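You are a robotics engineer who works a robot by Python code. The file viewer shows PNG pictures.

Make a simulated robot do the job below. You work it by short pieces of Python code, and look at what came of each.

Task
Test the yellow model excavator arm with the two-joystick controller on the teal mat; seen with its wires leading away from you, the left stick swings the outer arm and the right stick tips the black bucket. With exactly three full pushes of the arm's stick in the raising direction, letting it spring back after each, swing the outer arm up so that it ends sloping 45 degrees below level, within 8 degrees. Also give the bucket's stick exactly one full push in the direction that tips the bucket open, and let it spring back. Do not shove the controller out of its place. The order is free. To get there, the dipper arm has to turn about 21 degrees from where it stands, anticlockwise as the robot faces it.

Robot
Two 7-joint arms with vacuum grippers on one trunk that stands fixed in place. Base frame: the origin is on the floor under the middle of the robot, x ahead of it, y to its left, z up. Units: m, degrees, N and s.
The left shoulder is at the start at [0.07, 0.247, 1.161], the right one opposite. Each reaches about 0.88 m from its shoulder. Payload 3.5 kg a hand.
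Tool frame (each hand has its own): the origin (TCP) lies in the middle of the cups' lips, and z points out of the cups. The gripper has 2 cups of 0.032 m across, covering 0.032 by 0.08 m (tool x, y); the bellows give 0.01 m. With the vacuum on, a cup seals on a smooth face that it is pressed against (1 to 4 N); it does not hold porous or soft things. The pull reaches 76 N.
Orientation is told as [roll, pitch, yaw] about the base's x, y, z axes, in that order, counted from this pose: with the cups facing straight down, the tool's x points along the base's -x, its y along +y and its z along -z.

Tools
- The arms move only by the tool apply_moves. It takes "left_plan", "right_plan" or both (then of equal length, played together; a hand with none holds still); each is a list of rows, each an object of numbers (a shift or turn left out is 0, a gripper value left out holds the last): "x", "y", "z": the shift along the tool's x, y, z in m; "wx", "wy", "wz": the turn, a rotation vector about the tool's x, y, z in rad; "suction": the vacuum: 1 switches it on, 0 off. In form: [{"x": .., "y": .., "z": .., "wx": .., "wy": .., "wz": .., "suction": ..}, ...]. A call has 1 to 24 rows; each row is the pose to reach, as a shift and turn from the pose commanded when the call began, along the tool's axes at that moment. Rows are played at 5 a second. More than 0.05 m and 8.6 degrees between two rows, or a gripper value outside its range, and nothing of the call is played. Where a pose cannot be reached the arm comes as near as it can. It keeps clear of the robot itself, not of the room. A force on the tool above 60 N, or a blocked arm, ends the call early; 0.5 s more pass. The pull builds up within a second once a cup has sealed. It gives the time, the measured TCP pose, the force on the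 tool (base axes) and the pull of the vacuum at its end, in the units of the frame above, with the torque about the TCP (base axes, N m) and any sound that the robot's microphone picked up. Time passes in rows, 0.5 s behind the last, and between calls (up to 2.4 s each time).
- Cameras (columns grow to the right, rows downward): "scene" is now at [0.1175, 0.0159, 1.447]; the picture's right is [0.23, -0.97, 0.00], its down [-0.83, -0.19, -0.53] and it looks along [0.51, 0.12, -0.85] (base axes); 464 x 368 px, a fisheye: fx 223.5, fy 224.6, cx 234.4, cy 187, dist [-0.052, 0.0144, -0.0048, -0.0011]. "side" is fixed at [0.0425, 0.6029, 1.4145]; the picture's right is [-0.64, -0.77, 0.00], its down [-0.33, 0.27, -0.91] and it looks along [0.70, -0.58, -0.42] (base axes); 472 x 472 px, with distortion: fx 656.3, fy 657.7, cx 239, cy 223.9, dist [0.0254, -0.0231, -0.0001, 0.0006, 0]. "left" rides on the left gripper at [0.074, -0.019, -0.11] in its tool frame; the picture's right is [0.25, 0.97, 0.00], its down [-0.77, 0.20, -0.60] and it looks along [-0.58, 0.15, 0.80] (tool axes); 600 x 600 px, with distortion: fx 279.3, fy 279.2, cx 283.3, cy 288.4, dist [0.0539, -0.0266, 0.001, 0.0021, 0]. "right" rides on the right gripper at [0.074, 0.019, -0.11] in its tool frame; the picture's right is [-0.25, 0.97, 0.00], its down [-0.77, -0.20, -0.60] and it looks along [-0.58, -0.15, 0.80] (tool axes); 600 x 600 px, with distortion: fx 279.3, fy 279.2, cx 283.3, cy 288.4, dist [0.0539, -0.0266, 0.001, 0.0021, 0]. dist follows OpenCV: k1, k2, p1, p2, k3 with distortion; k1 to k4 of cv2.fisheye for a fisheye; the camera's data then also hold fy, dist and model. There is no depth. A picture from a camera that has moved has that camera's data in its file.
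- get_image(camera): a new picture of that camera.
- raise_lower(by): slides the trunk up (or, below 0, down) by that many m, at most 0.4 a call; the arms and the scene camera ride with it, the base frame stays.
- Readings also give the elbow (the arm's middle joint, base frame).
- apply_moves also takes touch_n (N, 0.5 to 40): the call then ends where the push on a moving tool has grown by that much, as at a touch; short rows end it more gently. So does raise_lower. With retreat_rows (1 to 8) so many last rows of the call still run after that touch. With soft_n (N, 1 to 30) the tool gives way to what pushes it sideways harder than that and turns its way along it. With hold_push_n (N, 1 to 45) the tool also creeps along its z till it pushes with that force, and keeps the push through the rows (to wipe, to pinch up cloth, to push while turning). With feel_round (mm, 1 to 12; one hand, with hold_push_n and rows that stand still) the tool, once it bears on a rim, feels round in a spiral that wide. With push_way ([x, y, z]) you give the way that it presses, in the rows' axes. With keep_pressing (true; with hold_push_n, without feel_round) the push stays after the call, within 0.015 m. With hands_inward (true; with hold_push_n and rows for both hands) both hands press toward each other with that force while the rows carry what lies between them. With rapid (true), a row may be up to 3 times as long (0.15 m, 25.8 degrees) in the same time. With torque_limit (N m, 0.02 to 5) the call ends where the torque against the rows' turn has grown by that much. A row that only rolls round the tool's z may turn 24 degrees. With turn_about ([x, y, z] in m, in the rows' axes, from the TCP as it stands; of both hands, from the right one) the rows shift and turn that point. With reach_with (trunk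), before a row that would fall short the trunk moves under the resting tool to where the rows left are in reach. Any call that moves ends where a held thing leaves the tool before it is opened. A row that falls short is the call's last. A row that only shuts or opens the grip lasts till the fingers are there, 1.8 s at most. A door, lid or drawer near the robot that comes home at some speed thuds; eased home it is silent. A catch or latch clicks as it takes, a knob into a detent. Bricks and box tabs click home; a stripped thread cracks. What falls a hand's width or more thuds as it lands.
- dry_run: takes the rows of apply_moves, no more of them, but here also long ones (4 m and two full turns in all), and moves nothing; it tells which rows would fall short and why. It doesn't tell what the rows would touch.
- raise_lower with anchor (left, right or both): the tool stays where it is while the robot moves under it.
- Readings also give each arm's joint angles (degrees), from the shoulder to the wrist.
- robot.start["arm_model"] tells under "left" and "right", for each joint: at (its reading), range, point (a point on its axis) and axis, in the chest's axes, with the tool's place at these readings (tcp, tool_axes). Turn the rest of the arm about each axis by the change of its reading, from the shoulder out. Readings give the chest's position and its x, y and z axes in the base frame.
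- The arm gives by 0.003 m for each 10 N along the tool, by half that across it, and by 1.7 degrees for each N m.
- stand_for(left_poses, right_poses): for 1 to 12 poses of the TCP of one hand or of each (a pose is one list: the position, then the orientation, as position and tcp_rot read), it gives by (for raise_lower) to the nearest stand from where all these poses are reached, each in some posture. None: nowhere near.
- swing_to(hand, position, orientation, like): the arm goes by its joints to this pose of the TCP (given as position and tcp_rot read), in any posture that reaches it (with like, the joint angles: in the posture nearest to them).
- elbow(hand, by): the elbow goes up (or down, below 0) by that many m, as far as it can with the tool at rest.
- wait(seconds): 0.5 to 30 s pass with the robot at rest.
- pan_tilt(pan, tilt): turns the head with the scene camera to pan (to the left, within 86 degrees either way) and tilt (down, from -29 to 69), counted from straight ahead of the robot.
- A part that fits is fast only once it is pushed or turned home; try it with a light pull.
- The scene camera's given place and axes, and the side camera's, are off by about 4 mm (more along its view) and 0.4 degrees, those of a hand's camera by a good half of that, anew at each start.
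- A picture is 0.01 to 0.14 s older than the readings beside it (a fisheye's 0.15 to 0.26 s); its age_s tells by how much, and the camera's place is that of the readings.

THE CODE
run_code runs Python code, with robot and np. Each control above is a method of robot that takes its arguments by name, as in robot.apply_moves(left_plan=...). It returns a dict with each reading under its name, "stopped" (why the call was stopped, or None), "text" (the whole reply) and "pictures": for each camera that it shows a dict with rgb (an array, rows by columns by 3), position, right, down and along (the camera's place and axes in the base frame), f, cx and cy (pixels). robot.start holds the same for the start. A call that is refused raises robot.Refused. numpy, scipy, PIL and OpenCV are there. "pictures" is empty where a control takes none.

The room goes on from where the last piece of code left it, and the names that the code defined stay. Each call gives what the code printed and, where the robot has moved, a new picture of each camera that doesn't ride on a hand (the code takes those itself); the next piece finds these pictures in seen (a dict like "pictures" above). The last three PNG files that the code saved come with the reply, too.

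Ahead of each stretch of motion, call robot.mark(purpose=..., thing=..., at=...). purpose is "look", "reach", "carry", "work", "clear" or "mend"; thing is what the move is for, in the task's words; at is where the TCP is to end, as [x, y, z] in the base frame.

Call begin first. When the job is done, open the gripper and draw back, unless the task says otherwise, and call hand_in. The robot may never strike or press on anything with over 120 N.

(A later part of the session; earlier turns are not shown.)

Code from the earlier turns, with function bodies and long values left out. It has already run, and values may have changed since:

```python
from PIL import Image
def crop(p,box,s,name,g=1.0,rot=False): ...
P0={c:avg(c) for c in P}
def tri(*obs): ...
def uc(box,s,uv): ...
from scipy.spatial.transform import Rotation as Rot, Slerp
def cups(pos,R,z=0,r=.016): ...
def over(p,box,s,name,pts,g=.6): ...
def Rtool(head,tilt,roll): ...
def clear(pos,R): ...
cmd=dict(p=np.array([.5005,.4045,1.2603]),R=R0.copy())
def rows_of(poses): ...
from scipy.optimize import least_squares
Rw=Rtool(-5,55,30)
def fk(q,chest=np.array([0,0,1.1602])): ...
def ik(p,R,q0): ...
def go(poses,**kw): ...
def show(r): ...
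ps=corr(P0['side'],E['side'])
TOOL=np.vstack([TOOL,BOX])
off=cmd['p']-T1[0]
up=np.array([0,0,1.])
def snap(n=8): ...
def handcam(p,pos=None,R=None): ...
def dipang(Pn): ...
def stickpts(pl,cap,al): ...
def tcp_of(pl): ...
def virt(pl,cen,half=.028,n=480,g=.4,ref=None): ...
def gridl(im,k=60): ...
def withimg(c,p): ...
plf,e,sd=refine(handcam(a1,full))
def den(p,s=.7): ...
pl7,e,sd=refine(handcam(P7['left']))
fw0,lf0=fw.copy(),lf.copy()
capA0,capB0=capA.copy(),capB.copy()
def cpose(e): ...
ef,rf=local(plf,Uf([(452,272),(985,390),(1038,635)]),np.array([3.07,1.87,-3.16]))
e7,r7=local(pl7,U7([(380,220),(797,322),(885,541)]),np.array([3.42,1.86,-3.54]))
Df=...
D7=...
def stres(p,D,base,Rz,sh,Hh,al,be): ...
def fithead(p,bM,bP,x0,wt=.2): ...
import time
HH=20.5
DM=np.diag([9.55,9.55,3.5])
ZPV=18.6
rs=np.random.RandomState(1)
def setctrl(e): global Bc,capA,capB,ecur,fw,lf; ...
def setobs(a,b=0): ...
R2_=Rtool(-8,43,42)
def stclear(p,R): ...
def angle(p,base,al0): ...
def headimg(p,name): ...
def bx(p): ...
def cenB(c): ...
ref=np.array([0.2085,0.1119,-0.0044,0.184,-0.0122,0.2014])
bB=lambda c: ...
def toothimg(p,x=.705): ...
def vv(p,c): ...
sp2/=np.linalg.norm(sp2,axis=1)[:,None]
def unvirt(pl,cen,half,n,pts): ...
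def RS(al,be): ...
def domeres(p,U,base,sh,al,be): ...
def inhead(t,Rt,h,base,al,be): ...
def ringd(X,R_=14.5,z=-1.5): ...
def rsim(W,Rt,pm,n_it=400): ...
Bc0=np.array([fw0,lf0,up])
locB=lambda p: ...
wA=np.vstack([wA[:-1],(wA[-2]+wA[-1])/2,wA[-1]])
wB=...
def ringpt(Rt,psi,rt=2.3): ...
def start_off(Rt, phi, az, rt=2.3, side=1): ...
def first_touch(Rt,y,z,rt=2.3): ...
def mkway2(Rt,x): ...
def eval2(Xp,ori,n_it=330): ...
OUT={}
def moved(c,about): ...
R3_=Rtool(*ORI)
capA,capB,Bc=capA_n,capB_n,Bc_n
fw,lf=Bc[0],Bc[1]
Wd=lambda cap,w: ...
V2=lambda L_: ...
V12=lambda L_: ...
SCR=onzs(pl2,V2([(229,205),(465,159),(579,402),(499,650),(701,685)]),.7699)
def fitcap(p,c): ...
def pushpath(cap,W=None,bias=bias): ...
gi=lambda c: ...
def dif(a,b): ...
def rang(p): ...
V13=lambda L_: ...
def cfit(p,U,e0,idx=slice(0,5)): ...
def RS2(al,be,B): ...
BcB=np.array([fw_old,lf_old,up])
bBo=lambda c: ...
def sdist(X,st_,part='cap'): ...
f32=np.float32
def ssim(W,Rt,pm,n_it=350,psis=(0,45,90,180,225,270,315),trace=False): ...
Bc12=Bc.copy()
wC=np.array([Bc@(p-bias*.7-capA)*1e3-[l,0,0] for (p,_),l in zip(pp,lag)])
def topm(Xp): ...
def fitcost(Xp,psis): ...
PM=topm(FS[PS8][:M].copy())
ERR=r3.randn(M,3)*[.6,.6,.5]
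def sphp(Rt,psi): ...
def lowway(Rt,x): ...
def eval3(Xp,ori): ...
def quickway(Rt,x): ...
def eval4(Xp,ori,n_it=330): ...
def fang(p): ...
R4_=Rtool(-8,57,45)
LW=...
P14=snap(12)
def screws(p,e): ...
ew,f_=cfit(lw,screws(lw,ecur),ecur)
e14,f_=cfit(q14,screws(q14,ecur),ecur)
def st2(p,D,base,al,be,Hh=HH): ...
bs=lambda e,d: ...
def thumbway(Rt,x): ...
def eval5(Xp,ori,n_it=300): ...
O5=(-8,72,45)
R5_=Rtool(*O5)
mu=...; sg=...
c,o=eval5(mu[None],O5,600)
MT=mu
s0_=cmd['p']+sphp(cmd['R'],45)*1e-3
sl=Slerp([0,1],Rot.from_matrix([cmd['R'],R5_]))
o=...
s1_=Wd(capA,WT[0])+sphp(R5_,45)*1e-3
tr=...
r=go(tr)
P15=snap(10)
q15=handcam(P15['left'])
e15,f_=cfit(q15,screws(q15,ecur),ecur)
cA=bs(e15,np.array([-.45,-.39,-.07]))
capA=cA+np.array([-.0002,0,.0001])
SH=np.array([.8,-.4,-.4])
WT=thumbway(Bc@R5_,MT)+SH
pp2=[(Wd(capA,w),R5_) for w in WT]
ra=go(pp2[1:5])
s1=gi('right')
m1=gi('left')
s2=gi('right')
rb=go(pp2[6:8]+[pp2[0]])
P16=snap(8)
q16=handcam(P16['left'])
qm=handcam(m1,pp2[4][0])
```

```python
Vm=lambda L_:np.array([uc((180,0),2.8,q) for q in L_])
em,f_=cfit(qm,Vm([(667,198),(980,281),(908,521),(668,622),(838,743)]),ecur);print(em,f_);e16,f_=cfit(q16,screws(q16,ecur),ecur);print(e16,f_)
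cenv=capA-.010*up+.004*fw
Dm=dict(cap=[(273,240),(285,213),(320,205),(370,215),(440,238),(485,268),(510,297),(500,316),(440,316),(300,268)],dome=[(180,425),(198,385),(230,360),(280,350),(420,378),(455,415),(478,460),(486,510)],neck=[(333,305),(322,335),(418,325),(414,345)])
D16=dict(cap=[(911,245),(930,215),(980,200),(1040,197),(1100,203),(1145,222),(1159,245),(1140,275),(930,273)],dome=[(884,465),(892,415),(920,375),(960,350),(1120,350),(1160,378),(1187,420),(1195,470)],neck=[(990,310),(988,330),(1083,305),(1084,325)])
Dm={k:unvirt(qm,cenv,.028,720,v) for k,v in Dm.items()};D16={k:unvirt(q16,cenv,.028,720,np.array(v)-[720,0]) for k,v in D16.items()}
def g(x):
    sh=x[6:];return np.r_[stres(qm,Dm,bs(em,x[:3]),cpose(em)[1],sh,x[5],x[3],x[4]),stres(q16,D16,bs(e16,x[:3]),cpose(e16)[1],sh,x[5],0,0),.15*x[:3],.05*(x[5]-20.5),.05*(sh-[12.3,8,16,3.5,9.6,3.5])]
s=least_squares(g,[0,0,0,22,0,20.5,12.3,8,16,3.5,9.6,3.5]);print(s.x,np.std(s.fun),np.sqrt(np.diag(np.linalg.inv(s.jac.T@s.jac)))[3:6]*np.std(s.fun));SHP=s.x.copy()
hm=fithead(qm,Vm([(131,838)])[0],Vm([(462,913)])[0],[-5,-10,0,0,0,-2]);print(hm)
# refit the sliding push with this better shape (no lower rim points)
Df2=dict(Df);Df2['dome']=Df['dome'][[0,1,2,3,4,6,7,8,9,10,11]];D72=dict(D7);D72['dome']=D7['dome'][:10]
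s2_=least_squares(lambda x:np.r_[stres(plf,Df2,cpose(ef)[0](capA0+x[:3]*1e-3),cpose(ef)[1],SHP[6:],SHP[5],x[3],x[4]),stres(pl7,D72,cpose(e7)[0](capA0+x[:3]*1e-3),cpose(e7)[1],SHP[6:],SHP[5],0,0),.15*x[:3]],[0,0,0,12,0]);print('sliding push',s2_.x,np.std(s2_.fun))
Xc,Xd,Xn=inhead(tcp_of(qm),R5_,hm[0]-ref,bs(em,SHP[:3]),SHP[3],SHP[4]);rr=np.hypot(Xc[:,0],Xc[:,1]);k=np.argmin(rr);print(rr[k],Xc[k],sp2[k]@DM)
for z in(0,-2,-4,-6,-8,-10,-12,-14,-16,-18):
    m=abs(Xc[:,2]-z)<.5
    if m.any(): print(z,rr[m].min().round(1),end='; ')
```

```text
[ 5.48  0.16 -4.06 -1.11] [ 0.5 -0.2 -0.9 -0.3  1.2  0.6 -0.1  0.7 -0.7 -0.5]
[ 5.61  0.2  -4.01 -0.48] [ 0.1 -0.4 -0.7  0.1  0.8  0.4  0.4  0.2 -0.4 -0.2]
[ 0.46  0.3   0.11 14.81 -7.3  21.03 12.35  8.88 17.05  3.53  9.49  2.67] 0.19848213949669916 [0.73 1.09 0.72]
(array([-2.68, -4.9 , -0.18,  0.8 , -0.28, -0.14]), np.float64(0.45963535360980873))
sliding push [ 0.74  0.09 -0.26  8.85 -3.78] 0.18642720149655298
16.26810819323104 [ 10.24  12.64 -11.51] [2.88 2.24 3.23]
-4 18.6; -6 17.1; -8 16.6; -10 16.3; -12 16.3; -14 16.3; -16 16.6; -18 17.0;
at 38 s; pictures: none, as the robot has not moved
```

```python
def csim(W,Rt,pm,n_it=350,nst=8):
    N=len(W);S_=nst;W=W.astype(f32);pm={k:np.asarray(v,f32) for k,v in pm.items()}
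    q=np.zeros((7,N),f32);v=q.copy();FTS=np.zeros((2,S_,N,3),f32);fm=np.zeros((2,N),f32);out=[]
    X,Y,Z=[np.ascontiguousarray(np.broadcast_to(Rt,(N,3,3))[:,:,k].T).astype(f32) for k in range(3)]
    cr=lambda a,b:np.array([a[1]*b[2]-a[2]*b[1],a[2]*b[0]-a[0]*b[2],a[0]*b[1]-a[1]*b[0]]);dot=lambda a,b:a[0]*b[0]+a[1]*b[1]+a[2]*b[2]
    lim=lambda x,L:(x-np.clip(x,-L,L));stop=np.radians(pm['stop']);tl=np.radians(pm['tl']);z0=np.zeros(N,f32);rt=pm['rt'];RR=pm['RO']-rt;amax=z0.copy();integ=z0.copy()
    ps=np.radians(np.arange(nst)[:,None]*360/nst+pm['po']);CS=(np.cos(ps)*RR).astype(f32);SN=(np.sin(ps)*RR).astype(f32)
    IA=np.array([1/(9.55+rt)**2,1/(12.3+rt)**2]);IB=np.array([1/(pm['cb']+rt)**2,1/(8.+rt)**2])-IA;HZ=np.array([HH,4.2],f32);prev=None;hz=HZ[:,None,None];IA_,IB_=IA[:,None],IB[:,None]
    for k in range(1,W.shape[1]):
        pa=W[:,k-1].T;dp=(W[:,k].T-pa)/n_it
        for i in range(n_it):
            p=pa+dp*(i+1);an=q[:4]/20;s=np.sin(an);c=np.cos(an)
            ax=np.array([s[0]*c[1],s[1],c[0]*c[1]]);bx=np.array([-c[0],z0,s[0]]);ps_=np.array([q[5],q[6],z0-HH])
            Y1=Y*c[2]+Z*s[2];n=(Z*c[2]-Y*s[2])*c[3]+X*s[3];X1=cr(Y1,n);ph=p+Z*(q[4]-ZPV)-ps_;rc=ph+24*Y1+(ZPV-rt)*n
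            Pc=rc[:,None]+X1[:,None]*CS+Y1[:,None]*SN;pa_=dot(Pc,ax[:,None]);pp_=dot(Pc,Pc);na=dot(n,ax);pn=dot(rc,n)
            K0=IA_*(pp_-2*hz*pa_+hz*hz)+IB_*(pa_-hz)**2;B_=IA_*(pn-hz*na)+IB_*(pa_-hz)*na;A_=IA_+IB_*na*na
            T_=np.clip(-B_/A_,-16,0);K0=K0+T_*(2*B_+A_*T_)
            j,si,ni=np.nonzero(K0<1);FT=np.zeros((3,N),f32);TS=FT.copy()
            ft=FTS[j,si,ni].T
            if prev is not None: FTS[prev]=0
            prev=(j,si,ni)
            if len(j):
                A=ax[:,ni];pc=Pc[:,si,ni]+n[:,ni]*T_[prev];e=pc-A*HZ[j];g=IA[j,ni]*e+IB[j,ni]*dot(e,A)*A;k0=np.sqrt(np.abs(K0[prev]));k1=np.sqrt(dot(g,g));nn=-g/k1;fn=4*k0*(1-k0)/k1
                a=pc+nn*rt[ni];wS=bx*v[1]/20;wS[1]+=v[0]/20;wH=(X*v[2]+Y1*v[3])/20;v0=dp+Z*v[4]-cr(wH,ph);v0[:2]-=v[5:]
                ft=ft+3*(v0[:,ni]+cr((wH-wS)[:,ni],a));ft-=dot(ft,nn)*nn;ft*=np.minimum(1,pm['muc'][ni]*fn/(np.sqrt(dot(ft,ft))+1e-9));FTS[prev]=ft.T;Fv=fn*nn+ft;Tv=cr(a,Fv)
                for d in range(3): FT[d]=np.bincount(ni,Fv[d],N);TS[d]=np.bincount(ni,Tv[d],N)
            TH=cr(ph,FT)-TS
            fm=fm+5*v[5:];fm*=np.minimum(1,np.maximum(.02,pm['F0']-pm['mum']*FT[2])/(np.hypot(*fm)+1e-9))
            r=np.array([(TS[1]-pm['ks']*an[0]-pm['kl']*lim(an[0],stop))/20,(dot(TS,bx)-pm['ks']*an[1]-pm['kl']*lim(an[1],stop))/20,(dot(TH,X)-150*an[2]-2000*lim(an[2],tl))/20,(dot(TH,Y1)-150*an[3]-2000*lim(an[3],tl))/20,-dot(FT,Z)+np.minimum(pm['f0']-pm['kz']*q[4],-6*q[4]),FT[0]-fm[0],FT[1]-fm[1]])
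            v=.965*v+.035*r;q=q+v;amax=np.maximum(amax,q[0]);integ+=lim(np.clip(an[0],-stop,stop),.065)*(57.3*.2/n_it)
        out.append(np.vstack([np.degrees(q[:4]/20),q[4:],FT,TS[1]/pm['ks']*57.3,integ,np.degrees(amax/20)]).T)
    return np.stack(out,1)
BcD=np.array([cpose(ew[:3])[1]@fw0,cpose(ew[:3])[1]@lf0,up]);cD=(bs(ew,np.array([-.45,-.39,-.07]))+bs(e14,np.array([-.45,-.39,-.07])))/2
wD=np.array([BcD@(p-cD)*1e3 for p in LW[:7]]);wD[3:5,0]+=.4
wE=WT[[0,1,2,3,4,6,7]].copy();wE[1:5]+=np.array([[0,0,.5],[0,0,.7],[0,0,.9],[0,0,1.]]);print(wE[4],Bc@(tcp_of(qm)-bs(em,SHP[:3]))*1e3);BcE=Bc.copy()
KEYS=dict(ks=(25,140),muc=(.3,1.5),F0=(.15,1.0),mum=(.2,1.),kz=(.2,1.5),f0=(0,.8),rt=(1.,3.5),RO=(15.7,17.2),stop=(17,32),po=(0,90),cb=(2.5,3.8),**{'d'+k+a:(-1,1) for k in 'ABCDE' for a in 'xyz'})
LO,HI=np.array(list(KEYS.values())).T
def fitcost(Xp,nst):
    pm=topm(Xp);N=len(Xp)
    W=np.concatenate([w[None]+np.c_[pm['d%sx'%k],pm['d%sy'%k],pm['d%sz'%k]][:,None] for w,k in((wA,'A'),(wB,'B'),(wC+[0,0,.5],'C'),(wD,'D'),(wE,'E'))])
    o=csim(W,np.concatenate([np.tile(R,(N,1,1)) for R in(Bc0@Rw,BcB@R2_,Bc12@R3_,BcD@R4_,BcE@R5_)]),{k:np.tile(v,5) for k,v in pm.items()},nst=nst).reshape(5,N,6,-1);a=o[0][:,[1,2,3,5]];b=o[1][:,[1,2,3,5]];c,d,e=o[2:]
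    r=np.c_[(a[...,0]-[2.8,1.2,5.6,9.5])/1.2,(a[...,2]-[-1.6,-3.8,-4.2,-10.2])/.6,(a[:,1:,3]-[1.4,2.4,2.3])/1.5,(a[:,3,5]-4.8)/.8,(a[:,3,6]-1.6)/1.5,(a[:,3,4]+.4)/.3,(a[:,3,1]+2.5)/2,
      (b[...,0]-[5.1,11.9,13.6,5.8])/[.7,1,1.3,3],(b[...,1]-[.5,2.5,4,7])/[1,1.2,1.5,3],(b[...,2]-[-2,-4.65,-5.75,-5.55])/[.5,.5,.5,1.5],(b[...,3]-[1.5,3.2,5,5])/1.5,(b[...,4]-[-.3,-1.2,-1.9,-1.7])/[.3,.3,.3,.8],(b[...,5]-[0,.2,1.5,1.5])/[.3,.3,.6,.8],
      (c[:,3,[0,2,3,4,5,6]]-[15.5,-6,-8.5,-2.8,1.3,1])/[1.3,.6,1,.3,.8,1],(c[:,5,5:7]-[4,3.5])/1.5,(d[:,3,:2]-[-10.6,2.1])/[1,1.5],(e[:,3,:6]-[15.2,-6.5,-2.9,-5.2,-.35,0])/[1,1.5,.6,1.3,.3,.5]]
    return (2*(np.sqrt(1+r*r)-1)).sum(1),np.stack([a[:,3],b[:,1],b[:,2],b[:,3],c[:,2],c[:,3],c[:,5],d[:,3],e[:,1],e[:,2],e[:,3],e[:,5]],1)
FC={}
for nst in(4,8):
  for lo,hi in((14.3,15.5),(25,25.1)):
    t0=time.time();L2,H2=LO.copy(),HI.copy();L2[8],H2[8]=lo,hi;L2[9],H2[9]=42,48;Xp=L2+(H2-L2)*rs.rand(2000,len(LO))
    for it in range(22):
        c,o=fitcost(Xp,nst);c=np.nan_to_num(c,nan=1e9);i=np.argsort(c)[:80];el=Xp[i];best=(c[i[0]],o[i[0]]);Cv=np.cov(el.T)
        Xp=np.vstack([el[:20],np.clip(rs.multivariate_normal(el[:40].mean(0),Cv*1.1+.2*np.diag(np.diag(Cv)),580),L2,H2)])
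    FC[nst,lo]=el;print(nst,lo,best[0],round(time.time()-t0),el[0]);print(best[1])
```

```text
[35.91 -8.37 29.73] [35.19 -9.54 29.9 ]
4 14.3 62.1315753338593 50 [45.69  0.3   0.81  0.34  0.5   0.31  2.93 17.07 15.04 45.5   2.99  0.34 -0.32  0.94  1.    0.53  0.75 -0.91  1.   -0.57  0.6   0.74  0.01  0.02  1.   -0.49]
[[  8.75   0.68 -10.24   0.85  -0.91   0.07   0.02   0.37   0.08  -0.8    8.75   2.14   9.11]
 [ 11.7    2.36  -4.94   3.7   -1.25   0.09   0.05   0.47   0.27  -0.79  11.77   1.05  11.7 ]
 [ 14.59   4.42  -5.33   5.13  -2.04   0.08   0.1    0.39   0.51  -1.32  14.48   3.02  14.68]
 [ -0.93   9.07  -6.51   1.27  -0.59   0.56   0.06   0.22   0.16  -0.58  -0.75   6.02  15.11]
 [ 10.81   5.    -4.42  -9.36  -1.77   0.09  -0.02   0.43  -0.08  -1.45  10.99   0.67  10.81]
 [ 15.26   3.67  -6.37 -10.7   -2.89   0.11   0.01   0.55   0.05  -2.17  18.91   2.73  15.26]
 [  0.    -0.     0.     0.    -0.     0.    -0.     0.     0.     0.     0.     3.76  15.26]
 [-10.69   1.32   1.32  -5.19  -0.26  -0.08  -0.03  -0.39  -0.13  -1.44 -10.77  -1.16   0.  ]
 [  1.4   -1.    -3.48  -4.93  -0.35   0.05  -0.06   0.23  -0.3   -1.24   1.43   0.     1.4 ]
 [ 15.24   2.42  -9.72  -9.24  -1.4    0.1   -0.1    0.48  -0.49  -2.48  18.52   1.    15.34]
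 [ 14.3   -3.56  -3.06  -1.01  -0.63  -0.05  -0.03  -0.25  -0.13  -2.67  18.27   3.21  15.86]
 [ -5.29  -1.13   3.65  -3.06   0.02  -0.04  -0.03  -0.22  -0.14  -0.46  -5.04   3.73  15.86]]
4 25 69.27922021145409 50 [43.84  0.3   0.25  0.8   0.25  0.67  3.09 16.37 25.03 43.81  3.33  0.01 -0.6   1.    0.53 -0.25  0.87 -1.   -0.24  0.56  1.   -1.    0.03  0.35  0.17 -0.76]
[[ 10.06   1.2  -10.23   0.96  -0.49   0.08   0.02   0.38   0.11  -0.82  10.05   2.33  10.69]
 [ 12.54   1.48  -5.23   3.03  -1.03   0.1    0.04   0.48   0.22  -0.78  12.61   1.02  12.54]
 [ 14.14   4.44  -5.1    4.06  -2.17   0.08   0.09   0.38   0.44  -1.18  14.08   3.01  14.24]
 [ -2.34   7.52  -5.97   2.78  -0.1    1.9    1.21   0.16   0.67  -0.5   -3.39   7.26  17.29]
 [  9.56   4.59  -4.59  -8.84  -2.04   0.08  -0.01   0.42  -0.03  -1.41   9.72   0.53   9.56]
 [ 16.65   5.24  -7.47 -10.37  -3.2    0.11  -0.01   0.58  -0.05  -1.69  16.84   2.48  16.65]
 [  0.    -0.     0.     0.    -0.    -0.     0.     0.     0.     0.     0.     3.76  16.65]
 [ -9.99   0.72   1.57  -4.4   -0.07  -0.08  -0.01  -0.39  -0.04  -1.38 -10.08  -0.88   0.  ]
 [  2.28  -0.68  -4.05  -5.96  -0.1    0.05  -0.06   0.27  -0.3   -1.58   2.35   0.     2.28]
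 [ 24.04   2.7   -5.73  -8.94  -0.88   0.06  -0.08   0.3   -0.38  -2.42  24.58   1.57  24.04]
 [ 16.4   -2.98  -3.17  -0.98  -0.05  -0.03  -0.01  -0.14  -0.08  -1.73  14.54   5.74  25.3 ]
 [ -6.26  -0.89   3.98  -3.01   0.02  -0.05  -0.02  -0.25  -0.11  -0.5   -6.05   6.12  25.3 ]]
8 14.3 50.23734163299665 59 [49.98  0.32  0.32  0.29  0.4   0.53  2.79 16.51 15.5  45.69  3.04  0.09 -0.08  0.62  0.3  -0.06  0.89 -0.93 -0.02  0.59  0.21 -0.63 -0.56  0.77  0.56 -0.9 ]
[[  8.69   0.24  -9.32   1.28  -0.36   4.11   0.11   0.44   0.04  -0.55   8.68   2.01   8.83]
 [ 10.61   1.32  -5.2    3.43  -0.99   0.1    0.05   0.49   0.23  -0.77  10.67   0.73  10.61]
 [ 13.45   2.84  -5.95   4.88  -1.98   0.09   0.09   0.45   0.45  -1.27  13.44   2.44  13.45]
 [ 12.7    8.36  -5.93   6.15  -0.96   0.85   1.18   1.07   0.5   -1.65  -1.37   6.61  15.61]
 [ 15.64   1.1    1.25  -6.59  -4.73   0.13   0.17   0.62   0.83  -2.9   17.98   1.42  15.68]
 [ 15.79  12.18  -5.97  -9.02  -3.05   1.24   1.43   0.69   0.37  -1.82  20.11   3.66  16.12]
 [  0.     0.     0.    -0.    -0.     1.11   1.35   0.     0.     0.     0.     4.94  16.12]
 [-11.64   1.91   0.64  -6.16  -0.29  -0.09  -0.02  -0.44  -0.09  -1.86 -11.71  -1.51   0.  ]
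 [  2.56  -0.63  -3.76  -5.91  -0.09   0.05  -0.07   0.25  -0.33  -1.44   2.63   0.     2.56]
 [ 15.7    1.91  -9.99  -9.34  -1.28   0.1   -0.09   0.5   -0.48  -2.42  19.51   1.24  15.79]
 [ 13.11  -2.37  -3.47  -0.91  -0.07  -0.02  -0.02  -0.08  -0.06  -1.38  10.77   3.57  16.41]
 [ -4.61  -0.86   3.58  -2.77   0.02  -0.04  -0.02  -0.22  -0.12  -0.43  -4.54   3.63  16.41]]
8 25 55.658007488630275 53 [51.26  0.3   0.44  0.24  0.54  0.24  2.52 16.83 25.02 43.96  3.35  0.61  0.83  0.46  0.29  0.98  0.64 -0.93  0.95  0.34 -0.04 -0.84  0.04  0.33  0.51 -0.33]
[[ 10.98   0.28 -10.24   1.87  -0.89   3.52  -0.     0.53   0.03  -0.52  10.95   3.24  11.15]
 [ 11.33   2.34  -5.07   3.81  -1.36   0.1    0.05   0.51   0.27  -0.8   11.39   0.94  11.33]
 [ 13.18   6.33  -4.64   5.54  -2.01   0.08   0.12   0.38   0.61  -1.26  12.63   2.82  14.01]
 [ -0.65   6.85  -6.57   0.77  -0.64   0.66   1.25   0.24   0.1   -0.56  -0.64   3.01  14.01]
 [ 17.8    1.36   2.2   -7.46  -4.59   0.12   0.18   0.61   0.89  -3.35  17.83   1.93  17.8 ]
 [ 18.64  12.9   -5.69  -9.13  -2.59   1.42   2.08   0.63   0.29  -1.83  20.16   5.14  25.76]
 [ -0.     0.     0.     0.     0.     1.3    2.     0.     0.     0.     0.     6.42  25.76]
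 [-12.     1.29   0.92  -5.7   -0.72  -0.09  -0.01  -0.43  -0.05  -1.79 -12.05  -1.84   0.  ]
 [  1.81  -1.06  -3.7   -5.75  -0.6    0.05  -0.06   0.25  -0.31  -1.42   1.85   0.     1.81]
 [ 19.64   2.65  -7.77  -9.57  -1.37   0.08  -0.09   0.4   -0.44  -2.46  20.08   1.17  19.64]
 [ 15.95  -2.85  -3.57  -1.36  -0.41  -0.03  -0.03  -0.16  -0.13  -2.12  15.12   4.99  25.18]
 [ -5.24  -0.81   3.98  -3.09   0.02  -0.05  -0.02  -0.24  -0.12  -0.5   -5.05   5.7   25.18]]
at 38 s; pictures: none, as the robot has not moved
```

```python
r3=np.random.RandomState(21)
XE=np.vstack([FC[8,14.3][:8],FC[8,25][:8],FC[4,14.3][:4],FC[4,25][:4]]);PM=topm(XE.copy());M=24
PM['muc']=r3.uniform(.28,.6,M);PM['tl']=r3.uniform(11,30,M);PM['stop']=np.tile([25.,25,15],8);PM['F0']=np.minimum(PM['F0'],.45);PM['po']=45+r3.randn(M)*2
ERR=r3.randn(M,3)*[.7,.7,.5]
def way6(Rt,x):
    s=sphp(Rt,45);P_=np.array(x).reshape(4,3)
    return np.array([[P_[0,0]-4,P_[0,1],P_[0,2]+1],P_[0],P_[1],P_[2],P_[3],P_[3]])-s
def eval6(Xp,ori,n_it=330):
    Rt=Bc@Rtool(*ori);K=len(Xp);W=np.array([way6(Rt,x) for x in Xp])
    o=csim((W[:,None]+ERR[None,:,None,:]).reshape(K*M,-1,3),Rt,{k:np.tile(v,K) for k,v in PM.items()},n_it,8).reshape(K,M,5,-1)
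    c=np.maximum(0,PM['stop']+.15-o[:,:,4,0])*1.+np.hypot(o[:,:,-1,5],o[:,:,-1,6])*.6+.08*np.abs(o[:,:,4,1])+np.maximum(0,-o[...,4].min(-1)-7)+.3*np.maximum(0,-o[...,0].min(-1)-1)+.3*np.maximum(0,-o[...,9].min(-1)-4)+.5*(o[...,12]-o[...,0]).max(-1)
    return c.mean(1),o
for ori in[(-6,53,40),(-8,58,45),(-8,64,45)]:
    mu=np.array([(-10,0,3),(1,0,3),(9,1,1),(19,3,-2.5)],float).ravel();sg=np.tile([2,1.8,1.],4)
    for it in range(18):
        Xp=mu+sg*(rs.randn(80,12)*.7+np.tile(rs.randn(80,3),4)*.7);c,o=eval6(Xp,ori);el=Xp[np.argsort(np.nan_to_num(c,nan=99))[:12]];mu=el.mean(0);sg=.55*el.std(0)+.45*sg
    c,o=eval6(mu[None],ori,600);OUT[ori,'firm']=mu;print(ori,c);print(mu.reshape(4,3));print(o[0,PM['stop']>20].mean(0));print(o[0,PM['stop']<20].mean(0));print(o[0,:,4,0],o[0,:,-1,5],sep='\n')
    R=Rtool(*ori);print([min(clear(Wd(capA,w),R).values()) for w in way6(Bc@R,mu)])
```

```text
(-6, 53, 40) [1.4]
[[-10.84  -0.06   1.96]
 [ -1.05  -2.27   2.38]
 [  9.26  -0.94  -1.28]
 [ 18.78   1.56  -5.22]]
[[  0.21  -0.02  -0.61   0.03  -0.01   0.01  -0.     0.03  -0.    -0.05   0.21   0.     0.21]
 [  6.45  -1.61  -6.82   0.55  -0.31   0.07  -0.01   0.33  -0.03  -0.41   6.47   0.22   6.45]
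 [ 13.79  -2.17 -16.69   0.98  -1.83   0.17   0.01   0.61   0.04  -1.27  13.9    1.41  13.79]
 [ 24.68   0.41 -21.97   0.59  -4.22   0.22   0.04   0.74   0.18  -3.06  30.76   4.47  24.71]
 [ 24.64   0.52 -21.93   0.45  -4.16   0.22   0.04   0.71   0.18  -3.04  30.21   8.59  24.74]]
[[  0.45  -0.07  -1.13   0.06  -0.04   0.01  -0.     0.06  -0.    -0.08   0.47   0.     0.45]
 [  8.59  -2.13  -7.83   0.77  -0.43   0.08  -0.01   0.42  -0.05  -0.39   8.62   0.44   8.59]
 [ 14.99  -2.89 -17.71   1.42  -1.98   0.5    0.01   0.77   0.02  -1.21  17.28   2.04  14.99]
 [ 15.94  -3.48 -23.12   4.5   -4.88   2.55   0.35   1.27   0.27  -2.92  31.23   4.3   15.94]
 [ 15.91  -3.46 -23.1    4.46  -4.88   2.57   0.36   1.25   0.28  -2.93  30.67   6.55  15.94]]
[23.58 25.02 15.64 25.31 25.13 16.8  25.6  26.62 15.55 25.48 23.91 15.27 17.81 25.96 15.78 23.34 26.01 17.05 25.08 25.08 15.63 25.15 25.18 15.53]
[ 0.14  0.12  5.7   0.05 -0.04  0.34  0.18  0.27  3.97  0.1   0.16  5.23  0.12  0.21  4.63  0.16  0.23  0.37  1.35  0.13  0.17  0.12  0.17  0.16]
[0.026, 0.026, 0.025, 0.021, 0.018, 0.018]
(-8, 58, 45) [1.24]
[[-8.01 -2.78  3.19]
 [ 3.14 -3.42  1.65]
 [10.57 -1.93 -0.61]
 [18.98  0.48 -3.15]]
[[  0.08  -0.09  -1.25   0.    -0.04   0.01   0.     0.05   0.01  -0.15   0.09   0.     0.08]
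 [  9.37  -3.3  -10.46   0.37  -0.88   0.1   -0.     0.48  -0.02  -0.76   9.47   0.3    9.37]
 [ 14.61  -2.78 -17.24   0.85  -2.04   0.13   0.02   0.64   0.09  -1.49  14.74   1.89  14.61]
 [ 24.76   0.09 -21.35   1.17  -3.67   0.15   0.05   0.78   0.23  -2.78  30.63   5.09  24.8 ]
 [ 24.73   0.18 -21.31   1.06  -3.61   0.15   0.05   0.75   0.23  -2.77  30.1    9.22  24.82]]
[[  0.21  -0.22  -2.25   0.03  -0.12   0.02   0.     0.1    0.02  -0.25   0.22   0.     0.21]
 [ 10.43  -4.04 -11.74   0.38  -1.     0.12  -0.01   0.55  -0.04  -0.81  10.55   0.37  10.43]
 [ 15.11  -3.87 -18.49   1.16  -2.22   0.33   0.01   0.8    0.06  -1.42  17.66   2.15  15.11]
 [ 15.87  -3.47 -22.61   4.11  -4.38   2.43   0.43   1.2    0.32  -2.74  30.03   4.4   15.87]
 [ 15.84  -3.46 -22.6    4.08  -4.37   2.45   0.44   1.18   0.32  -2.76  29.52   6.66  15.87]]
[24.03 25.12 15.66 25.04 25.19 16.66 25.65 26.5  15.43 25.59 23.86 15.15 18.55 26.07 15.76 23.88 25.95 16.85 25.03 25.13 15.65 25.19 24.88 15.54]
[ 0.15  0.14  4.79  0.01 -0.01  0.32  0.2   0.27  4.31  0.14  0.16  5.5   0.13  0.24  3.98  0.18  0.23  0.34  0.14  0.14  0.17  0.14  0.14  0.16]
[0.027, 0.029, 0.029, 0.024, 0.019, 0.019]
(-8, 64, 45) [2.78]
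[[-9.74  5.09  2.97]
 [ 0.77  3.37  1.2 ]
 [ 9.48  4.56 -0.52]
 [19.85  5.16 -4.4 ]]
[[  0.     0.    -0.02  -0.01  -0.     0.    -0.     0.    -0.    -0.    -0.     0.     0.  ]
 [  4.67  -3.31 -10.51  -3.25  -1.08   0.1   -0.06   0.49  -0.3   -1.25   4.77   0.02   4.67]
 [ 13.11  -1.66 -17.49  -4.92  -2.25   0.22  -0.11   0.71  -0.36  -2.1   13.29   0.94  13.11]
 [ 24.65  -0.38 -21.2   -9.54  -4.24   0.89  -0.45   0.99  -0.5   -3.9   39.03   4.06  25.69]
 [ 24.66  -0.29 -21.16  -9.54  -4.21   0.92  -0.48   0.97  -0.5   -3.89  38.53   8.07  25.77]]
[[  0.02   0.02  -0.26  -0.07  -0.03   0.    -0.     0.01  -0.01  -0.04   0.02   0.     0.02]
 [  6.    -4.31 -11.51  -3.01  -1.16   0.15  -0.08   0.56  -0.3   -1.25   6.1    0.09   6.  ]
 [ 13.21  -3.65 -19.05  -3.9   -2.4    0.32  -0.11   0.8   -0.32  -2.04  14.99   1.21  13.21]
 [ 17.47  -4.29 -24.11  -6.45  -6.56   2.45  -0.52   1.92  -0.35  -4.71  56.36   3.41  17.47]
 [ 17.43  -4.11 -24.07  -6.58  -6.53   2.51  -0.53   1.89  -0.34  -4.7   55.85   5.66  17.48]]
[23.93 25.68 18.1  24.3  10.09 18.67 26.98 26.31 17.07 28.03 25.65 17.29 25.51 25.92 18.3  25.95 27.6  18.06 25.08 25.87 15.95 25.7  21.95 16.02]
[ 0.13  0.25  4.94 -0.09  0.02  4.28  1.78  4.09  3.71  0.45  1.31  4.16  0.23  5.3   1.89  0.27  0.4   0.54  0.13  0.21  0.25  0.16  0.14  0.28]
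[0.021, 0.022, 0.028, 0.031, 0.03, 0.03]
at 38 s; pictures: none, as the robot has not moved
```

```python
print('lamp head',tri((ps,(255,122)),(P0['scene'],(314,68))))
setctrl(e15[:3]);O6=(-8,58,45);R6_=Rtool(*O6);W6=way6(Bc@R6_,OUT[O6,'firm']);W6[0]+=[-3,0,1.5]
s0_=cmd['p']+sphp(cmd['R'],45)*1e-3;s1_=Wd(capA,W6[0])+sphp(R6_,45)*1e-3;sl=Slerp([0,1],Rot.from_matrix([cmd['R'],R6_]))
tr=[(s0_+(s1_-s0_)*t+up*.002*np.sin(np.pi*t)-sphp(sl(t).as_matrix(),45)*1e-3,sl(t).as_matrix()) for t in(.15,.45,.75,.93,1)]
setobs(17,7);print([(min(clear(*q).values()),stclear(*q)) for q in tr],clear(Wd(capA,W6[4]),R6_))
robot.mark(purpose='reach',thing="the arm's stick (left joystick)",at=[float(v) for v in tr[-1][0]])
r=go(tr);show(r)
P17=snap(10);q17=handcam(P17['left']);print(dipang(P17))
e17,f_=cfit(q17,screws(q17,ecur),ecur);print(e17,f_)
cA=bs(e17,np.array([-.45,-.39,-.07]));print(cA*1e3,capA*1e3,fitcap(q17,cA))
over(q17,(200,60,440,340),4.4,'a.png',np.vstack([stickpts(q17,cA,0),cups(cmd['p'],cmd['R']),cpose(e17[:3])[0](SCR)+e17[3]*1e-3*up]),.45)
```

```text
lamp head (array([ 0.85, -0.1 ,  1.11]), array([0., 0.]))
[(0.023, [0.0048, 0.041]), (0.025, [0.0053, 0.0396]), (0.024, [0.005, 0.0376]), (0.025, [0.0047, 0.036]), (0.025, [0.0049, 0.0353])] {'boom': 0.028, 'dip': 0.071, 'buck': 0.066, 'vise': 0.064}
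{'stopped': None, 'clock': 39.3, 'left_position': [0.7338, 0.2382, 0.8283], 'left_tcp_rot': [-48.7, -36.9, 54.1], 'left_force': [-0.1, -0.2, 0.0], 'left_torque': [-0.01, 0.02, 0.0], 'chest position': [0.0001, 0.0003, 1.1597]} cmd [0.73 0.24 0.83] [-48.53 -36.85  54.08]
{'side': (16.6, 0.979), 'scene': (18.8, 0.843), 'right': (17.6, 0.954)}
[ 4.    0.41 -3.72  0.98] [-0.6 -0.1 -0.1 -0.1  1.3  0.7  0.4  1.1 -1.  -1.6]
[730.72 253.77 797.49] [732.55 253.13 796.58] (47, array([-0.13, -0.53, -0.01]), np.float64(0.149996193122675))
at 39 s; pictures: scene, side, a.png
```

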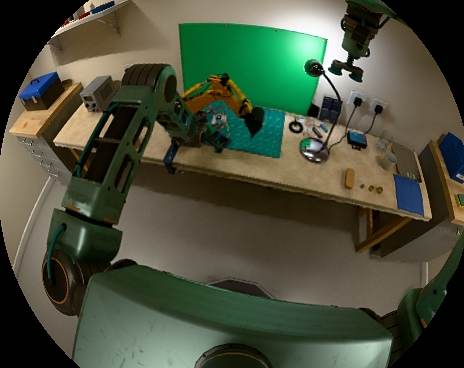

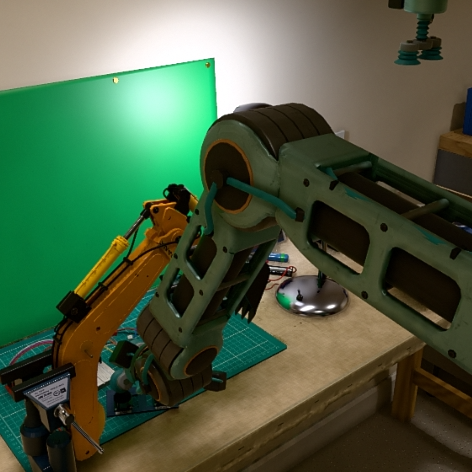

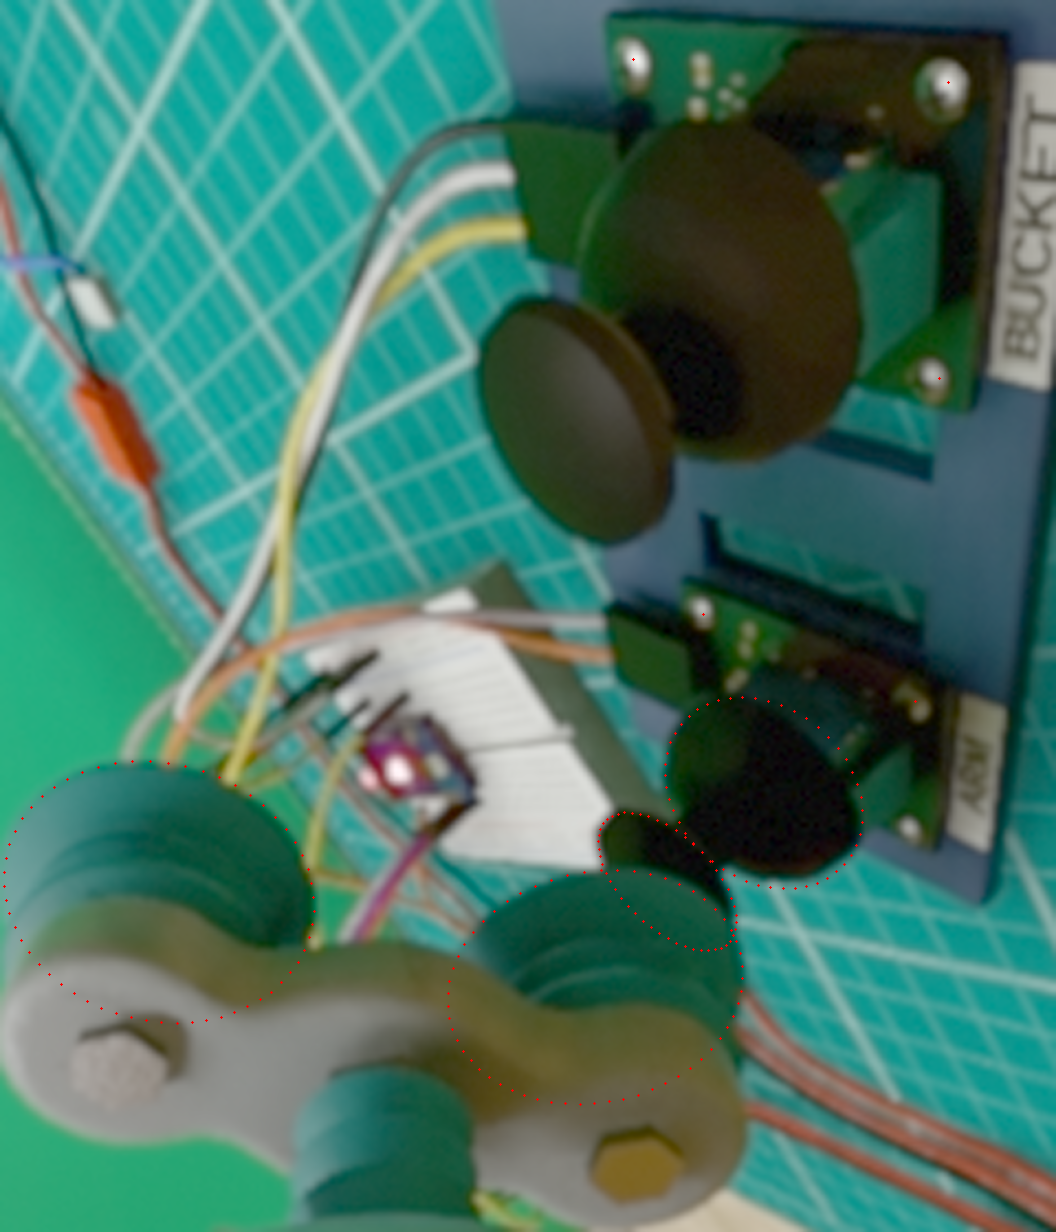

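```python
capA=np.array([.7318,.2531,.7968])
pp3=[(Wd(capA,w),R6_) for w in W6]
robot.mark(purpose='work',thing="the arm's stick: third full push in the raising direction",at=[float(v) for v in pp3[4][0]])
ra=go(pp3[1:5])
RP=[gi('right')];m3=gi('left');RP+=[gi('right') for i in range(4)];m4=gi('left')
show(ra);print([fang(p) for p in RP])
q3=handcam(m3);q3['rgb']=(m3['rgb'].astype(float)+m4['rgb'])/2
Image.fromarray(np.hstack([gridl(virt(den(p,.45),capA-.010*up+.004*fw,.028,n=720,g=.38)) for p in(q3,q17)])).save('a.png')
crop(q3,(180,0,600,400),2.8,'c.png',.5)
```

```text
{'stopped': None, 'clock': 40.3, 'left_position': [0.7632, 0.2256, 0.8206], 'left_tcp_rot': [-48.2, -36.8, 54.0], 'left_force': [-3.5, 1.3, 4.2], 'left_torque': [0.09, 0.2, 0.04], 'chest position': [-0.0007, -0.0005, 1.1594]} cmd [0.77 0.23 0.82] [-48.53 -36.85  54.08]
[(24.2, 0.95), (28.4, 0.95), (30.5, 0.94), (32.6, 0.94), (34.4, 0.94)]
at 42 s; pictures: scene, side, a.png, c.png
```

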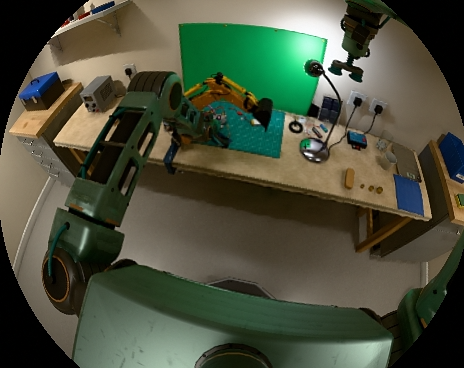

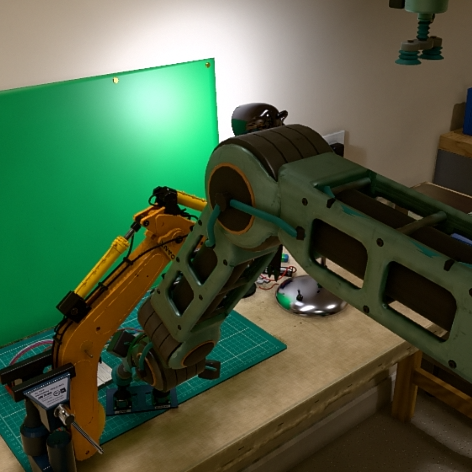

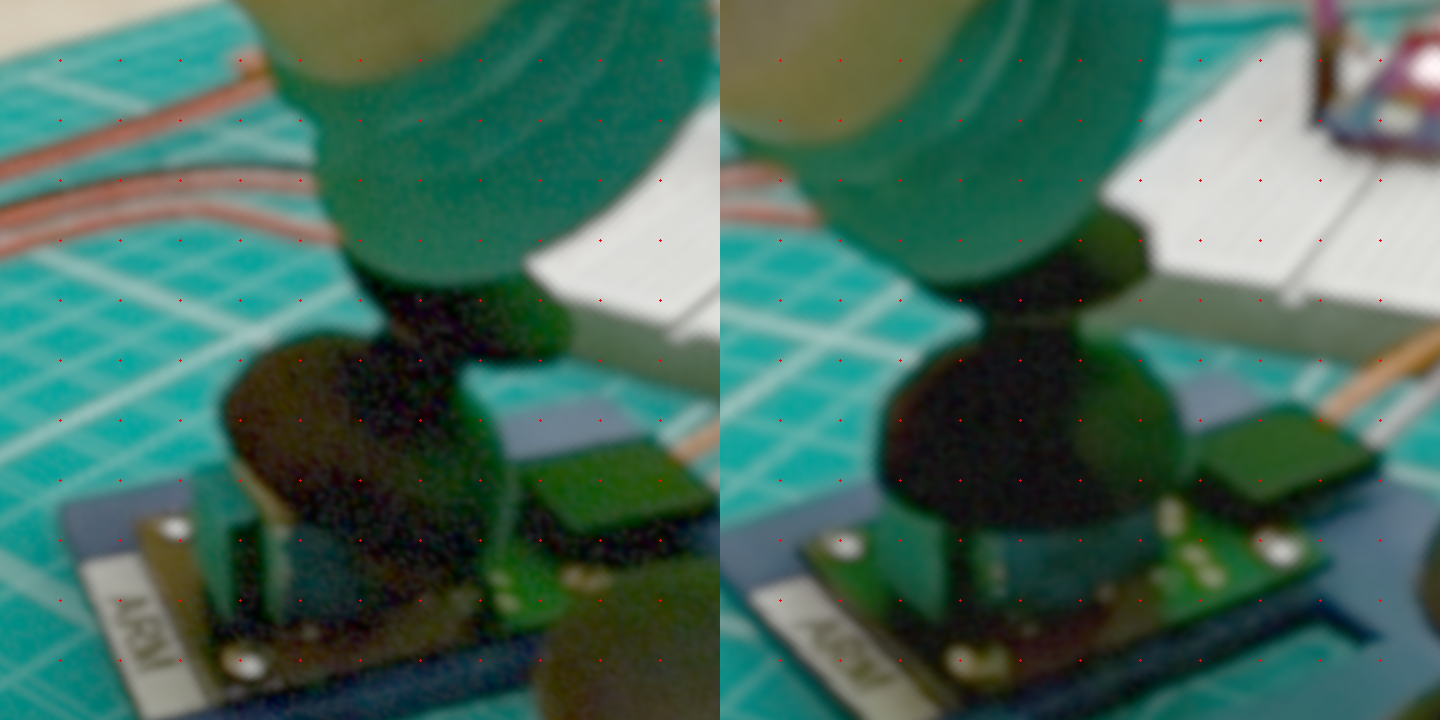

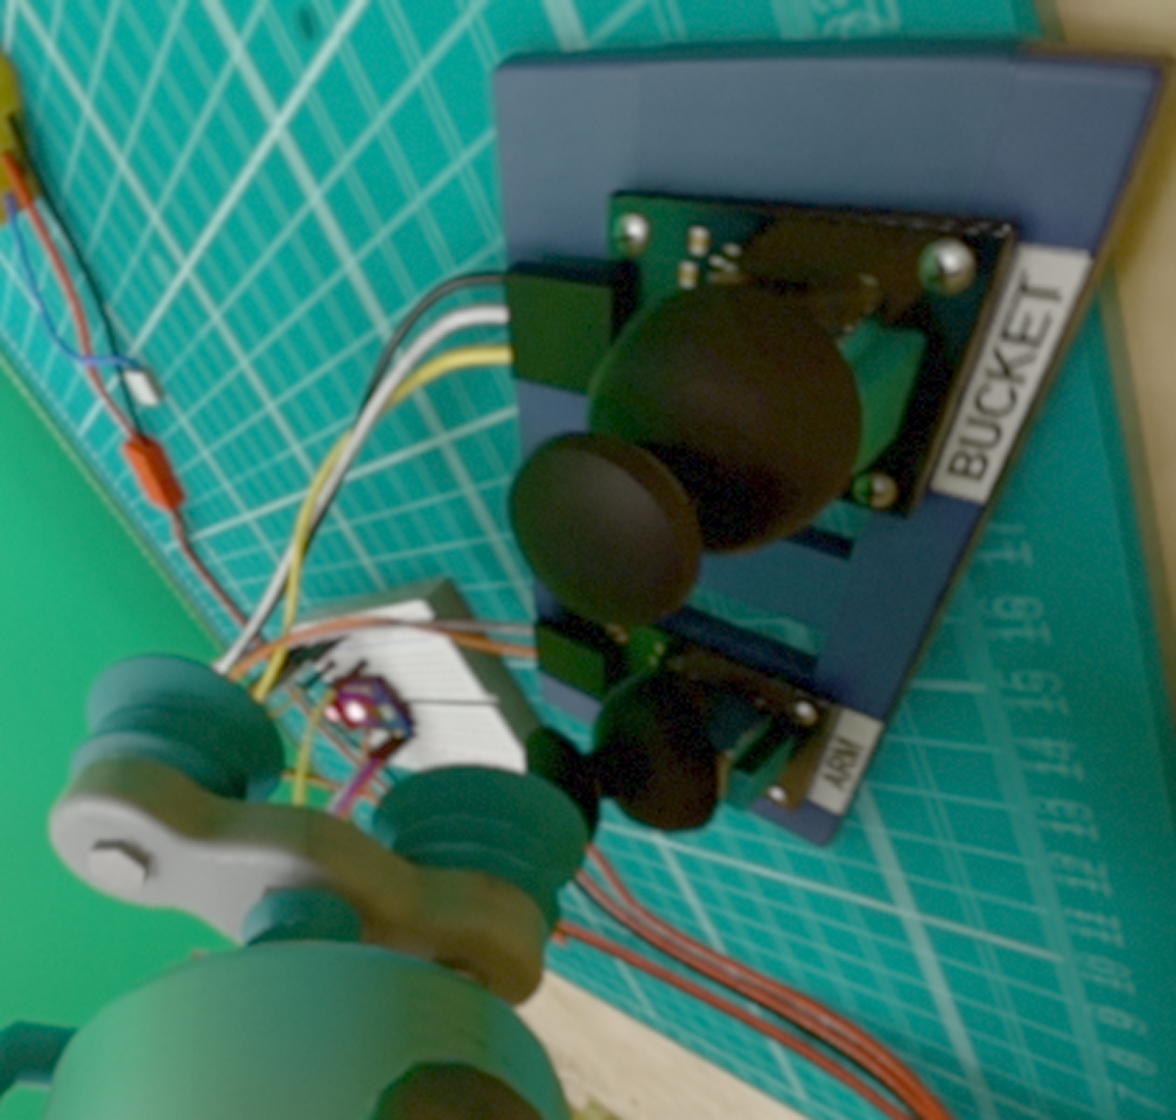

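```python
P18=snap(16);q18=handcam(P18['left']);print(dipang(P18),fang(P18['right']))
Image.fromarray(gridl(virt(q18,capA-.010*up+.004*fw,.028,n=1080,g=.38))).save('a.png')
crop(q18,(180,0,600,400),2.8,'c.png',.5)
Image.fromarray(np.hstack([gridl(virt(withimg(ps,p['side']),capA-off-.012*up,.035,720,g=.35)) for p in(P14,P18)])).save('b.png')
```

```text
{'side': (39.8, 0.924), 'scene': (39.8, 0.684), 'right': (39.8, 0.88)} (42.6, 0.94)
at 42 s; pictures: a.png, c.png, b.png
```

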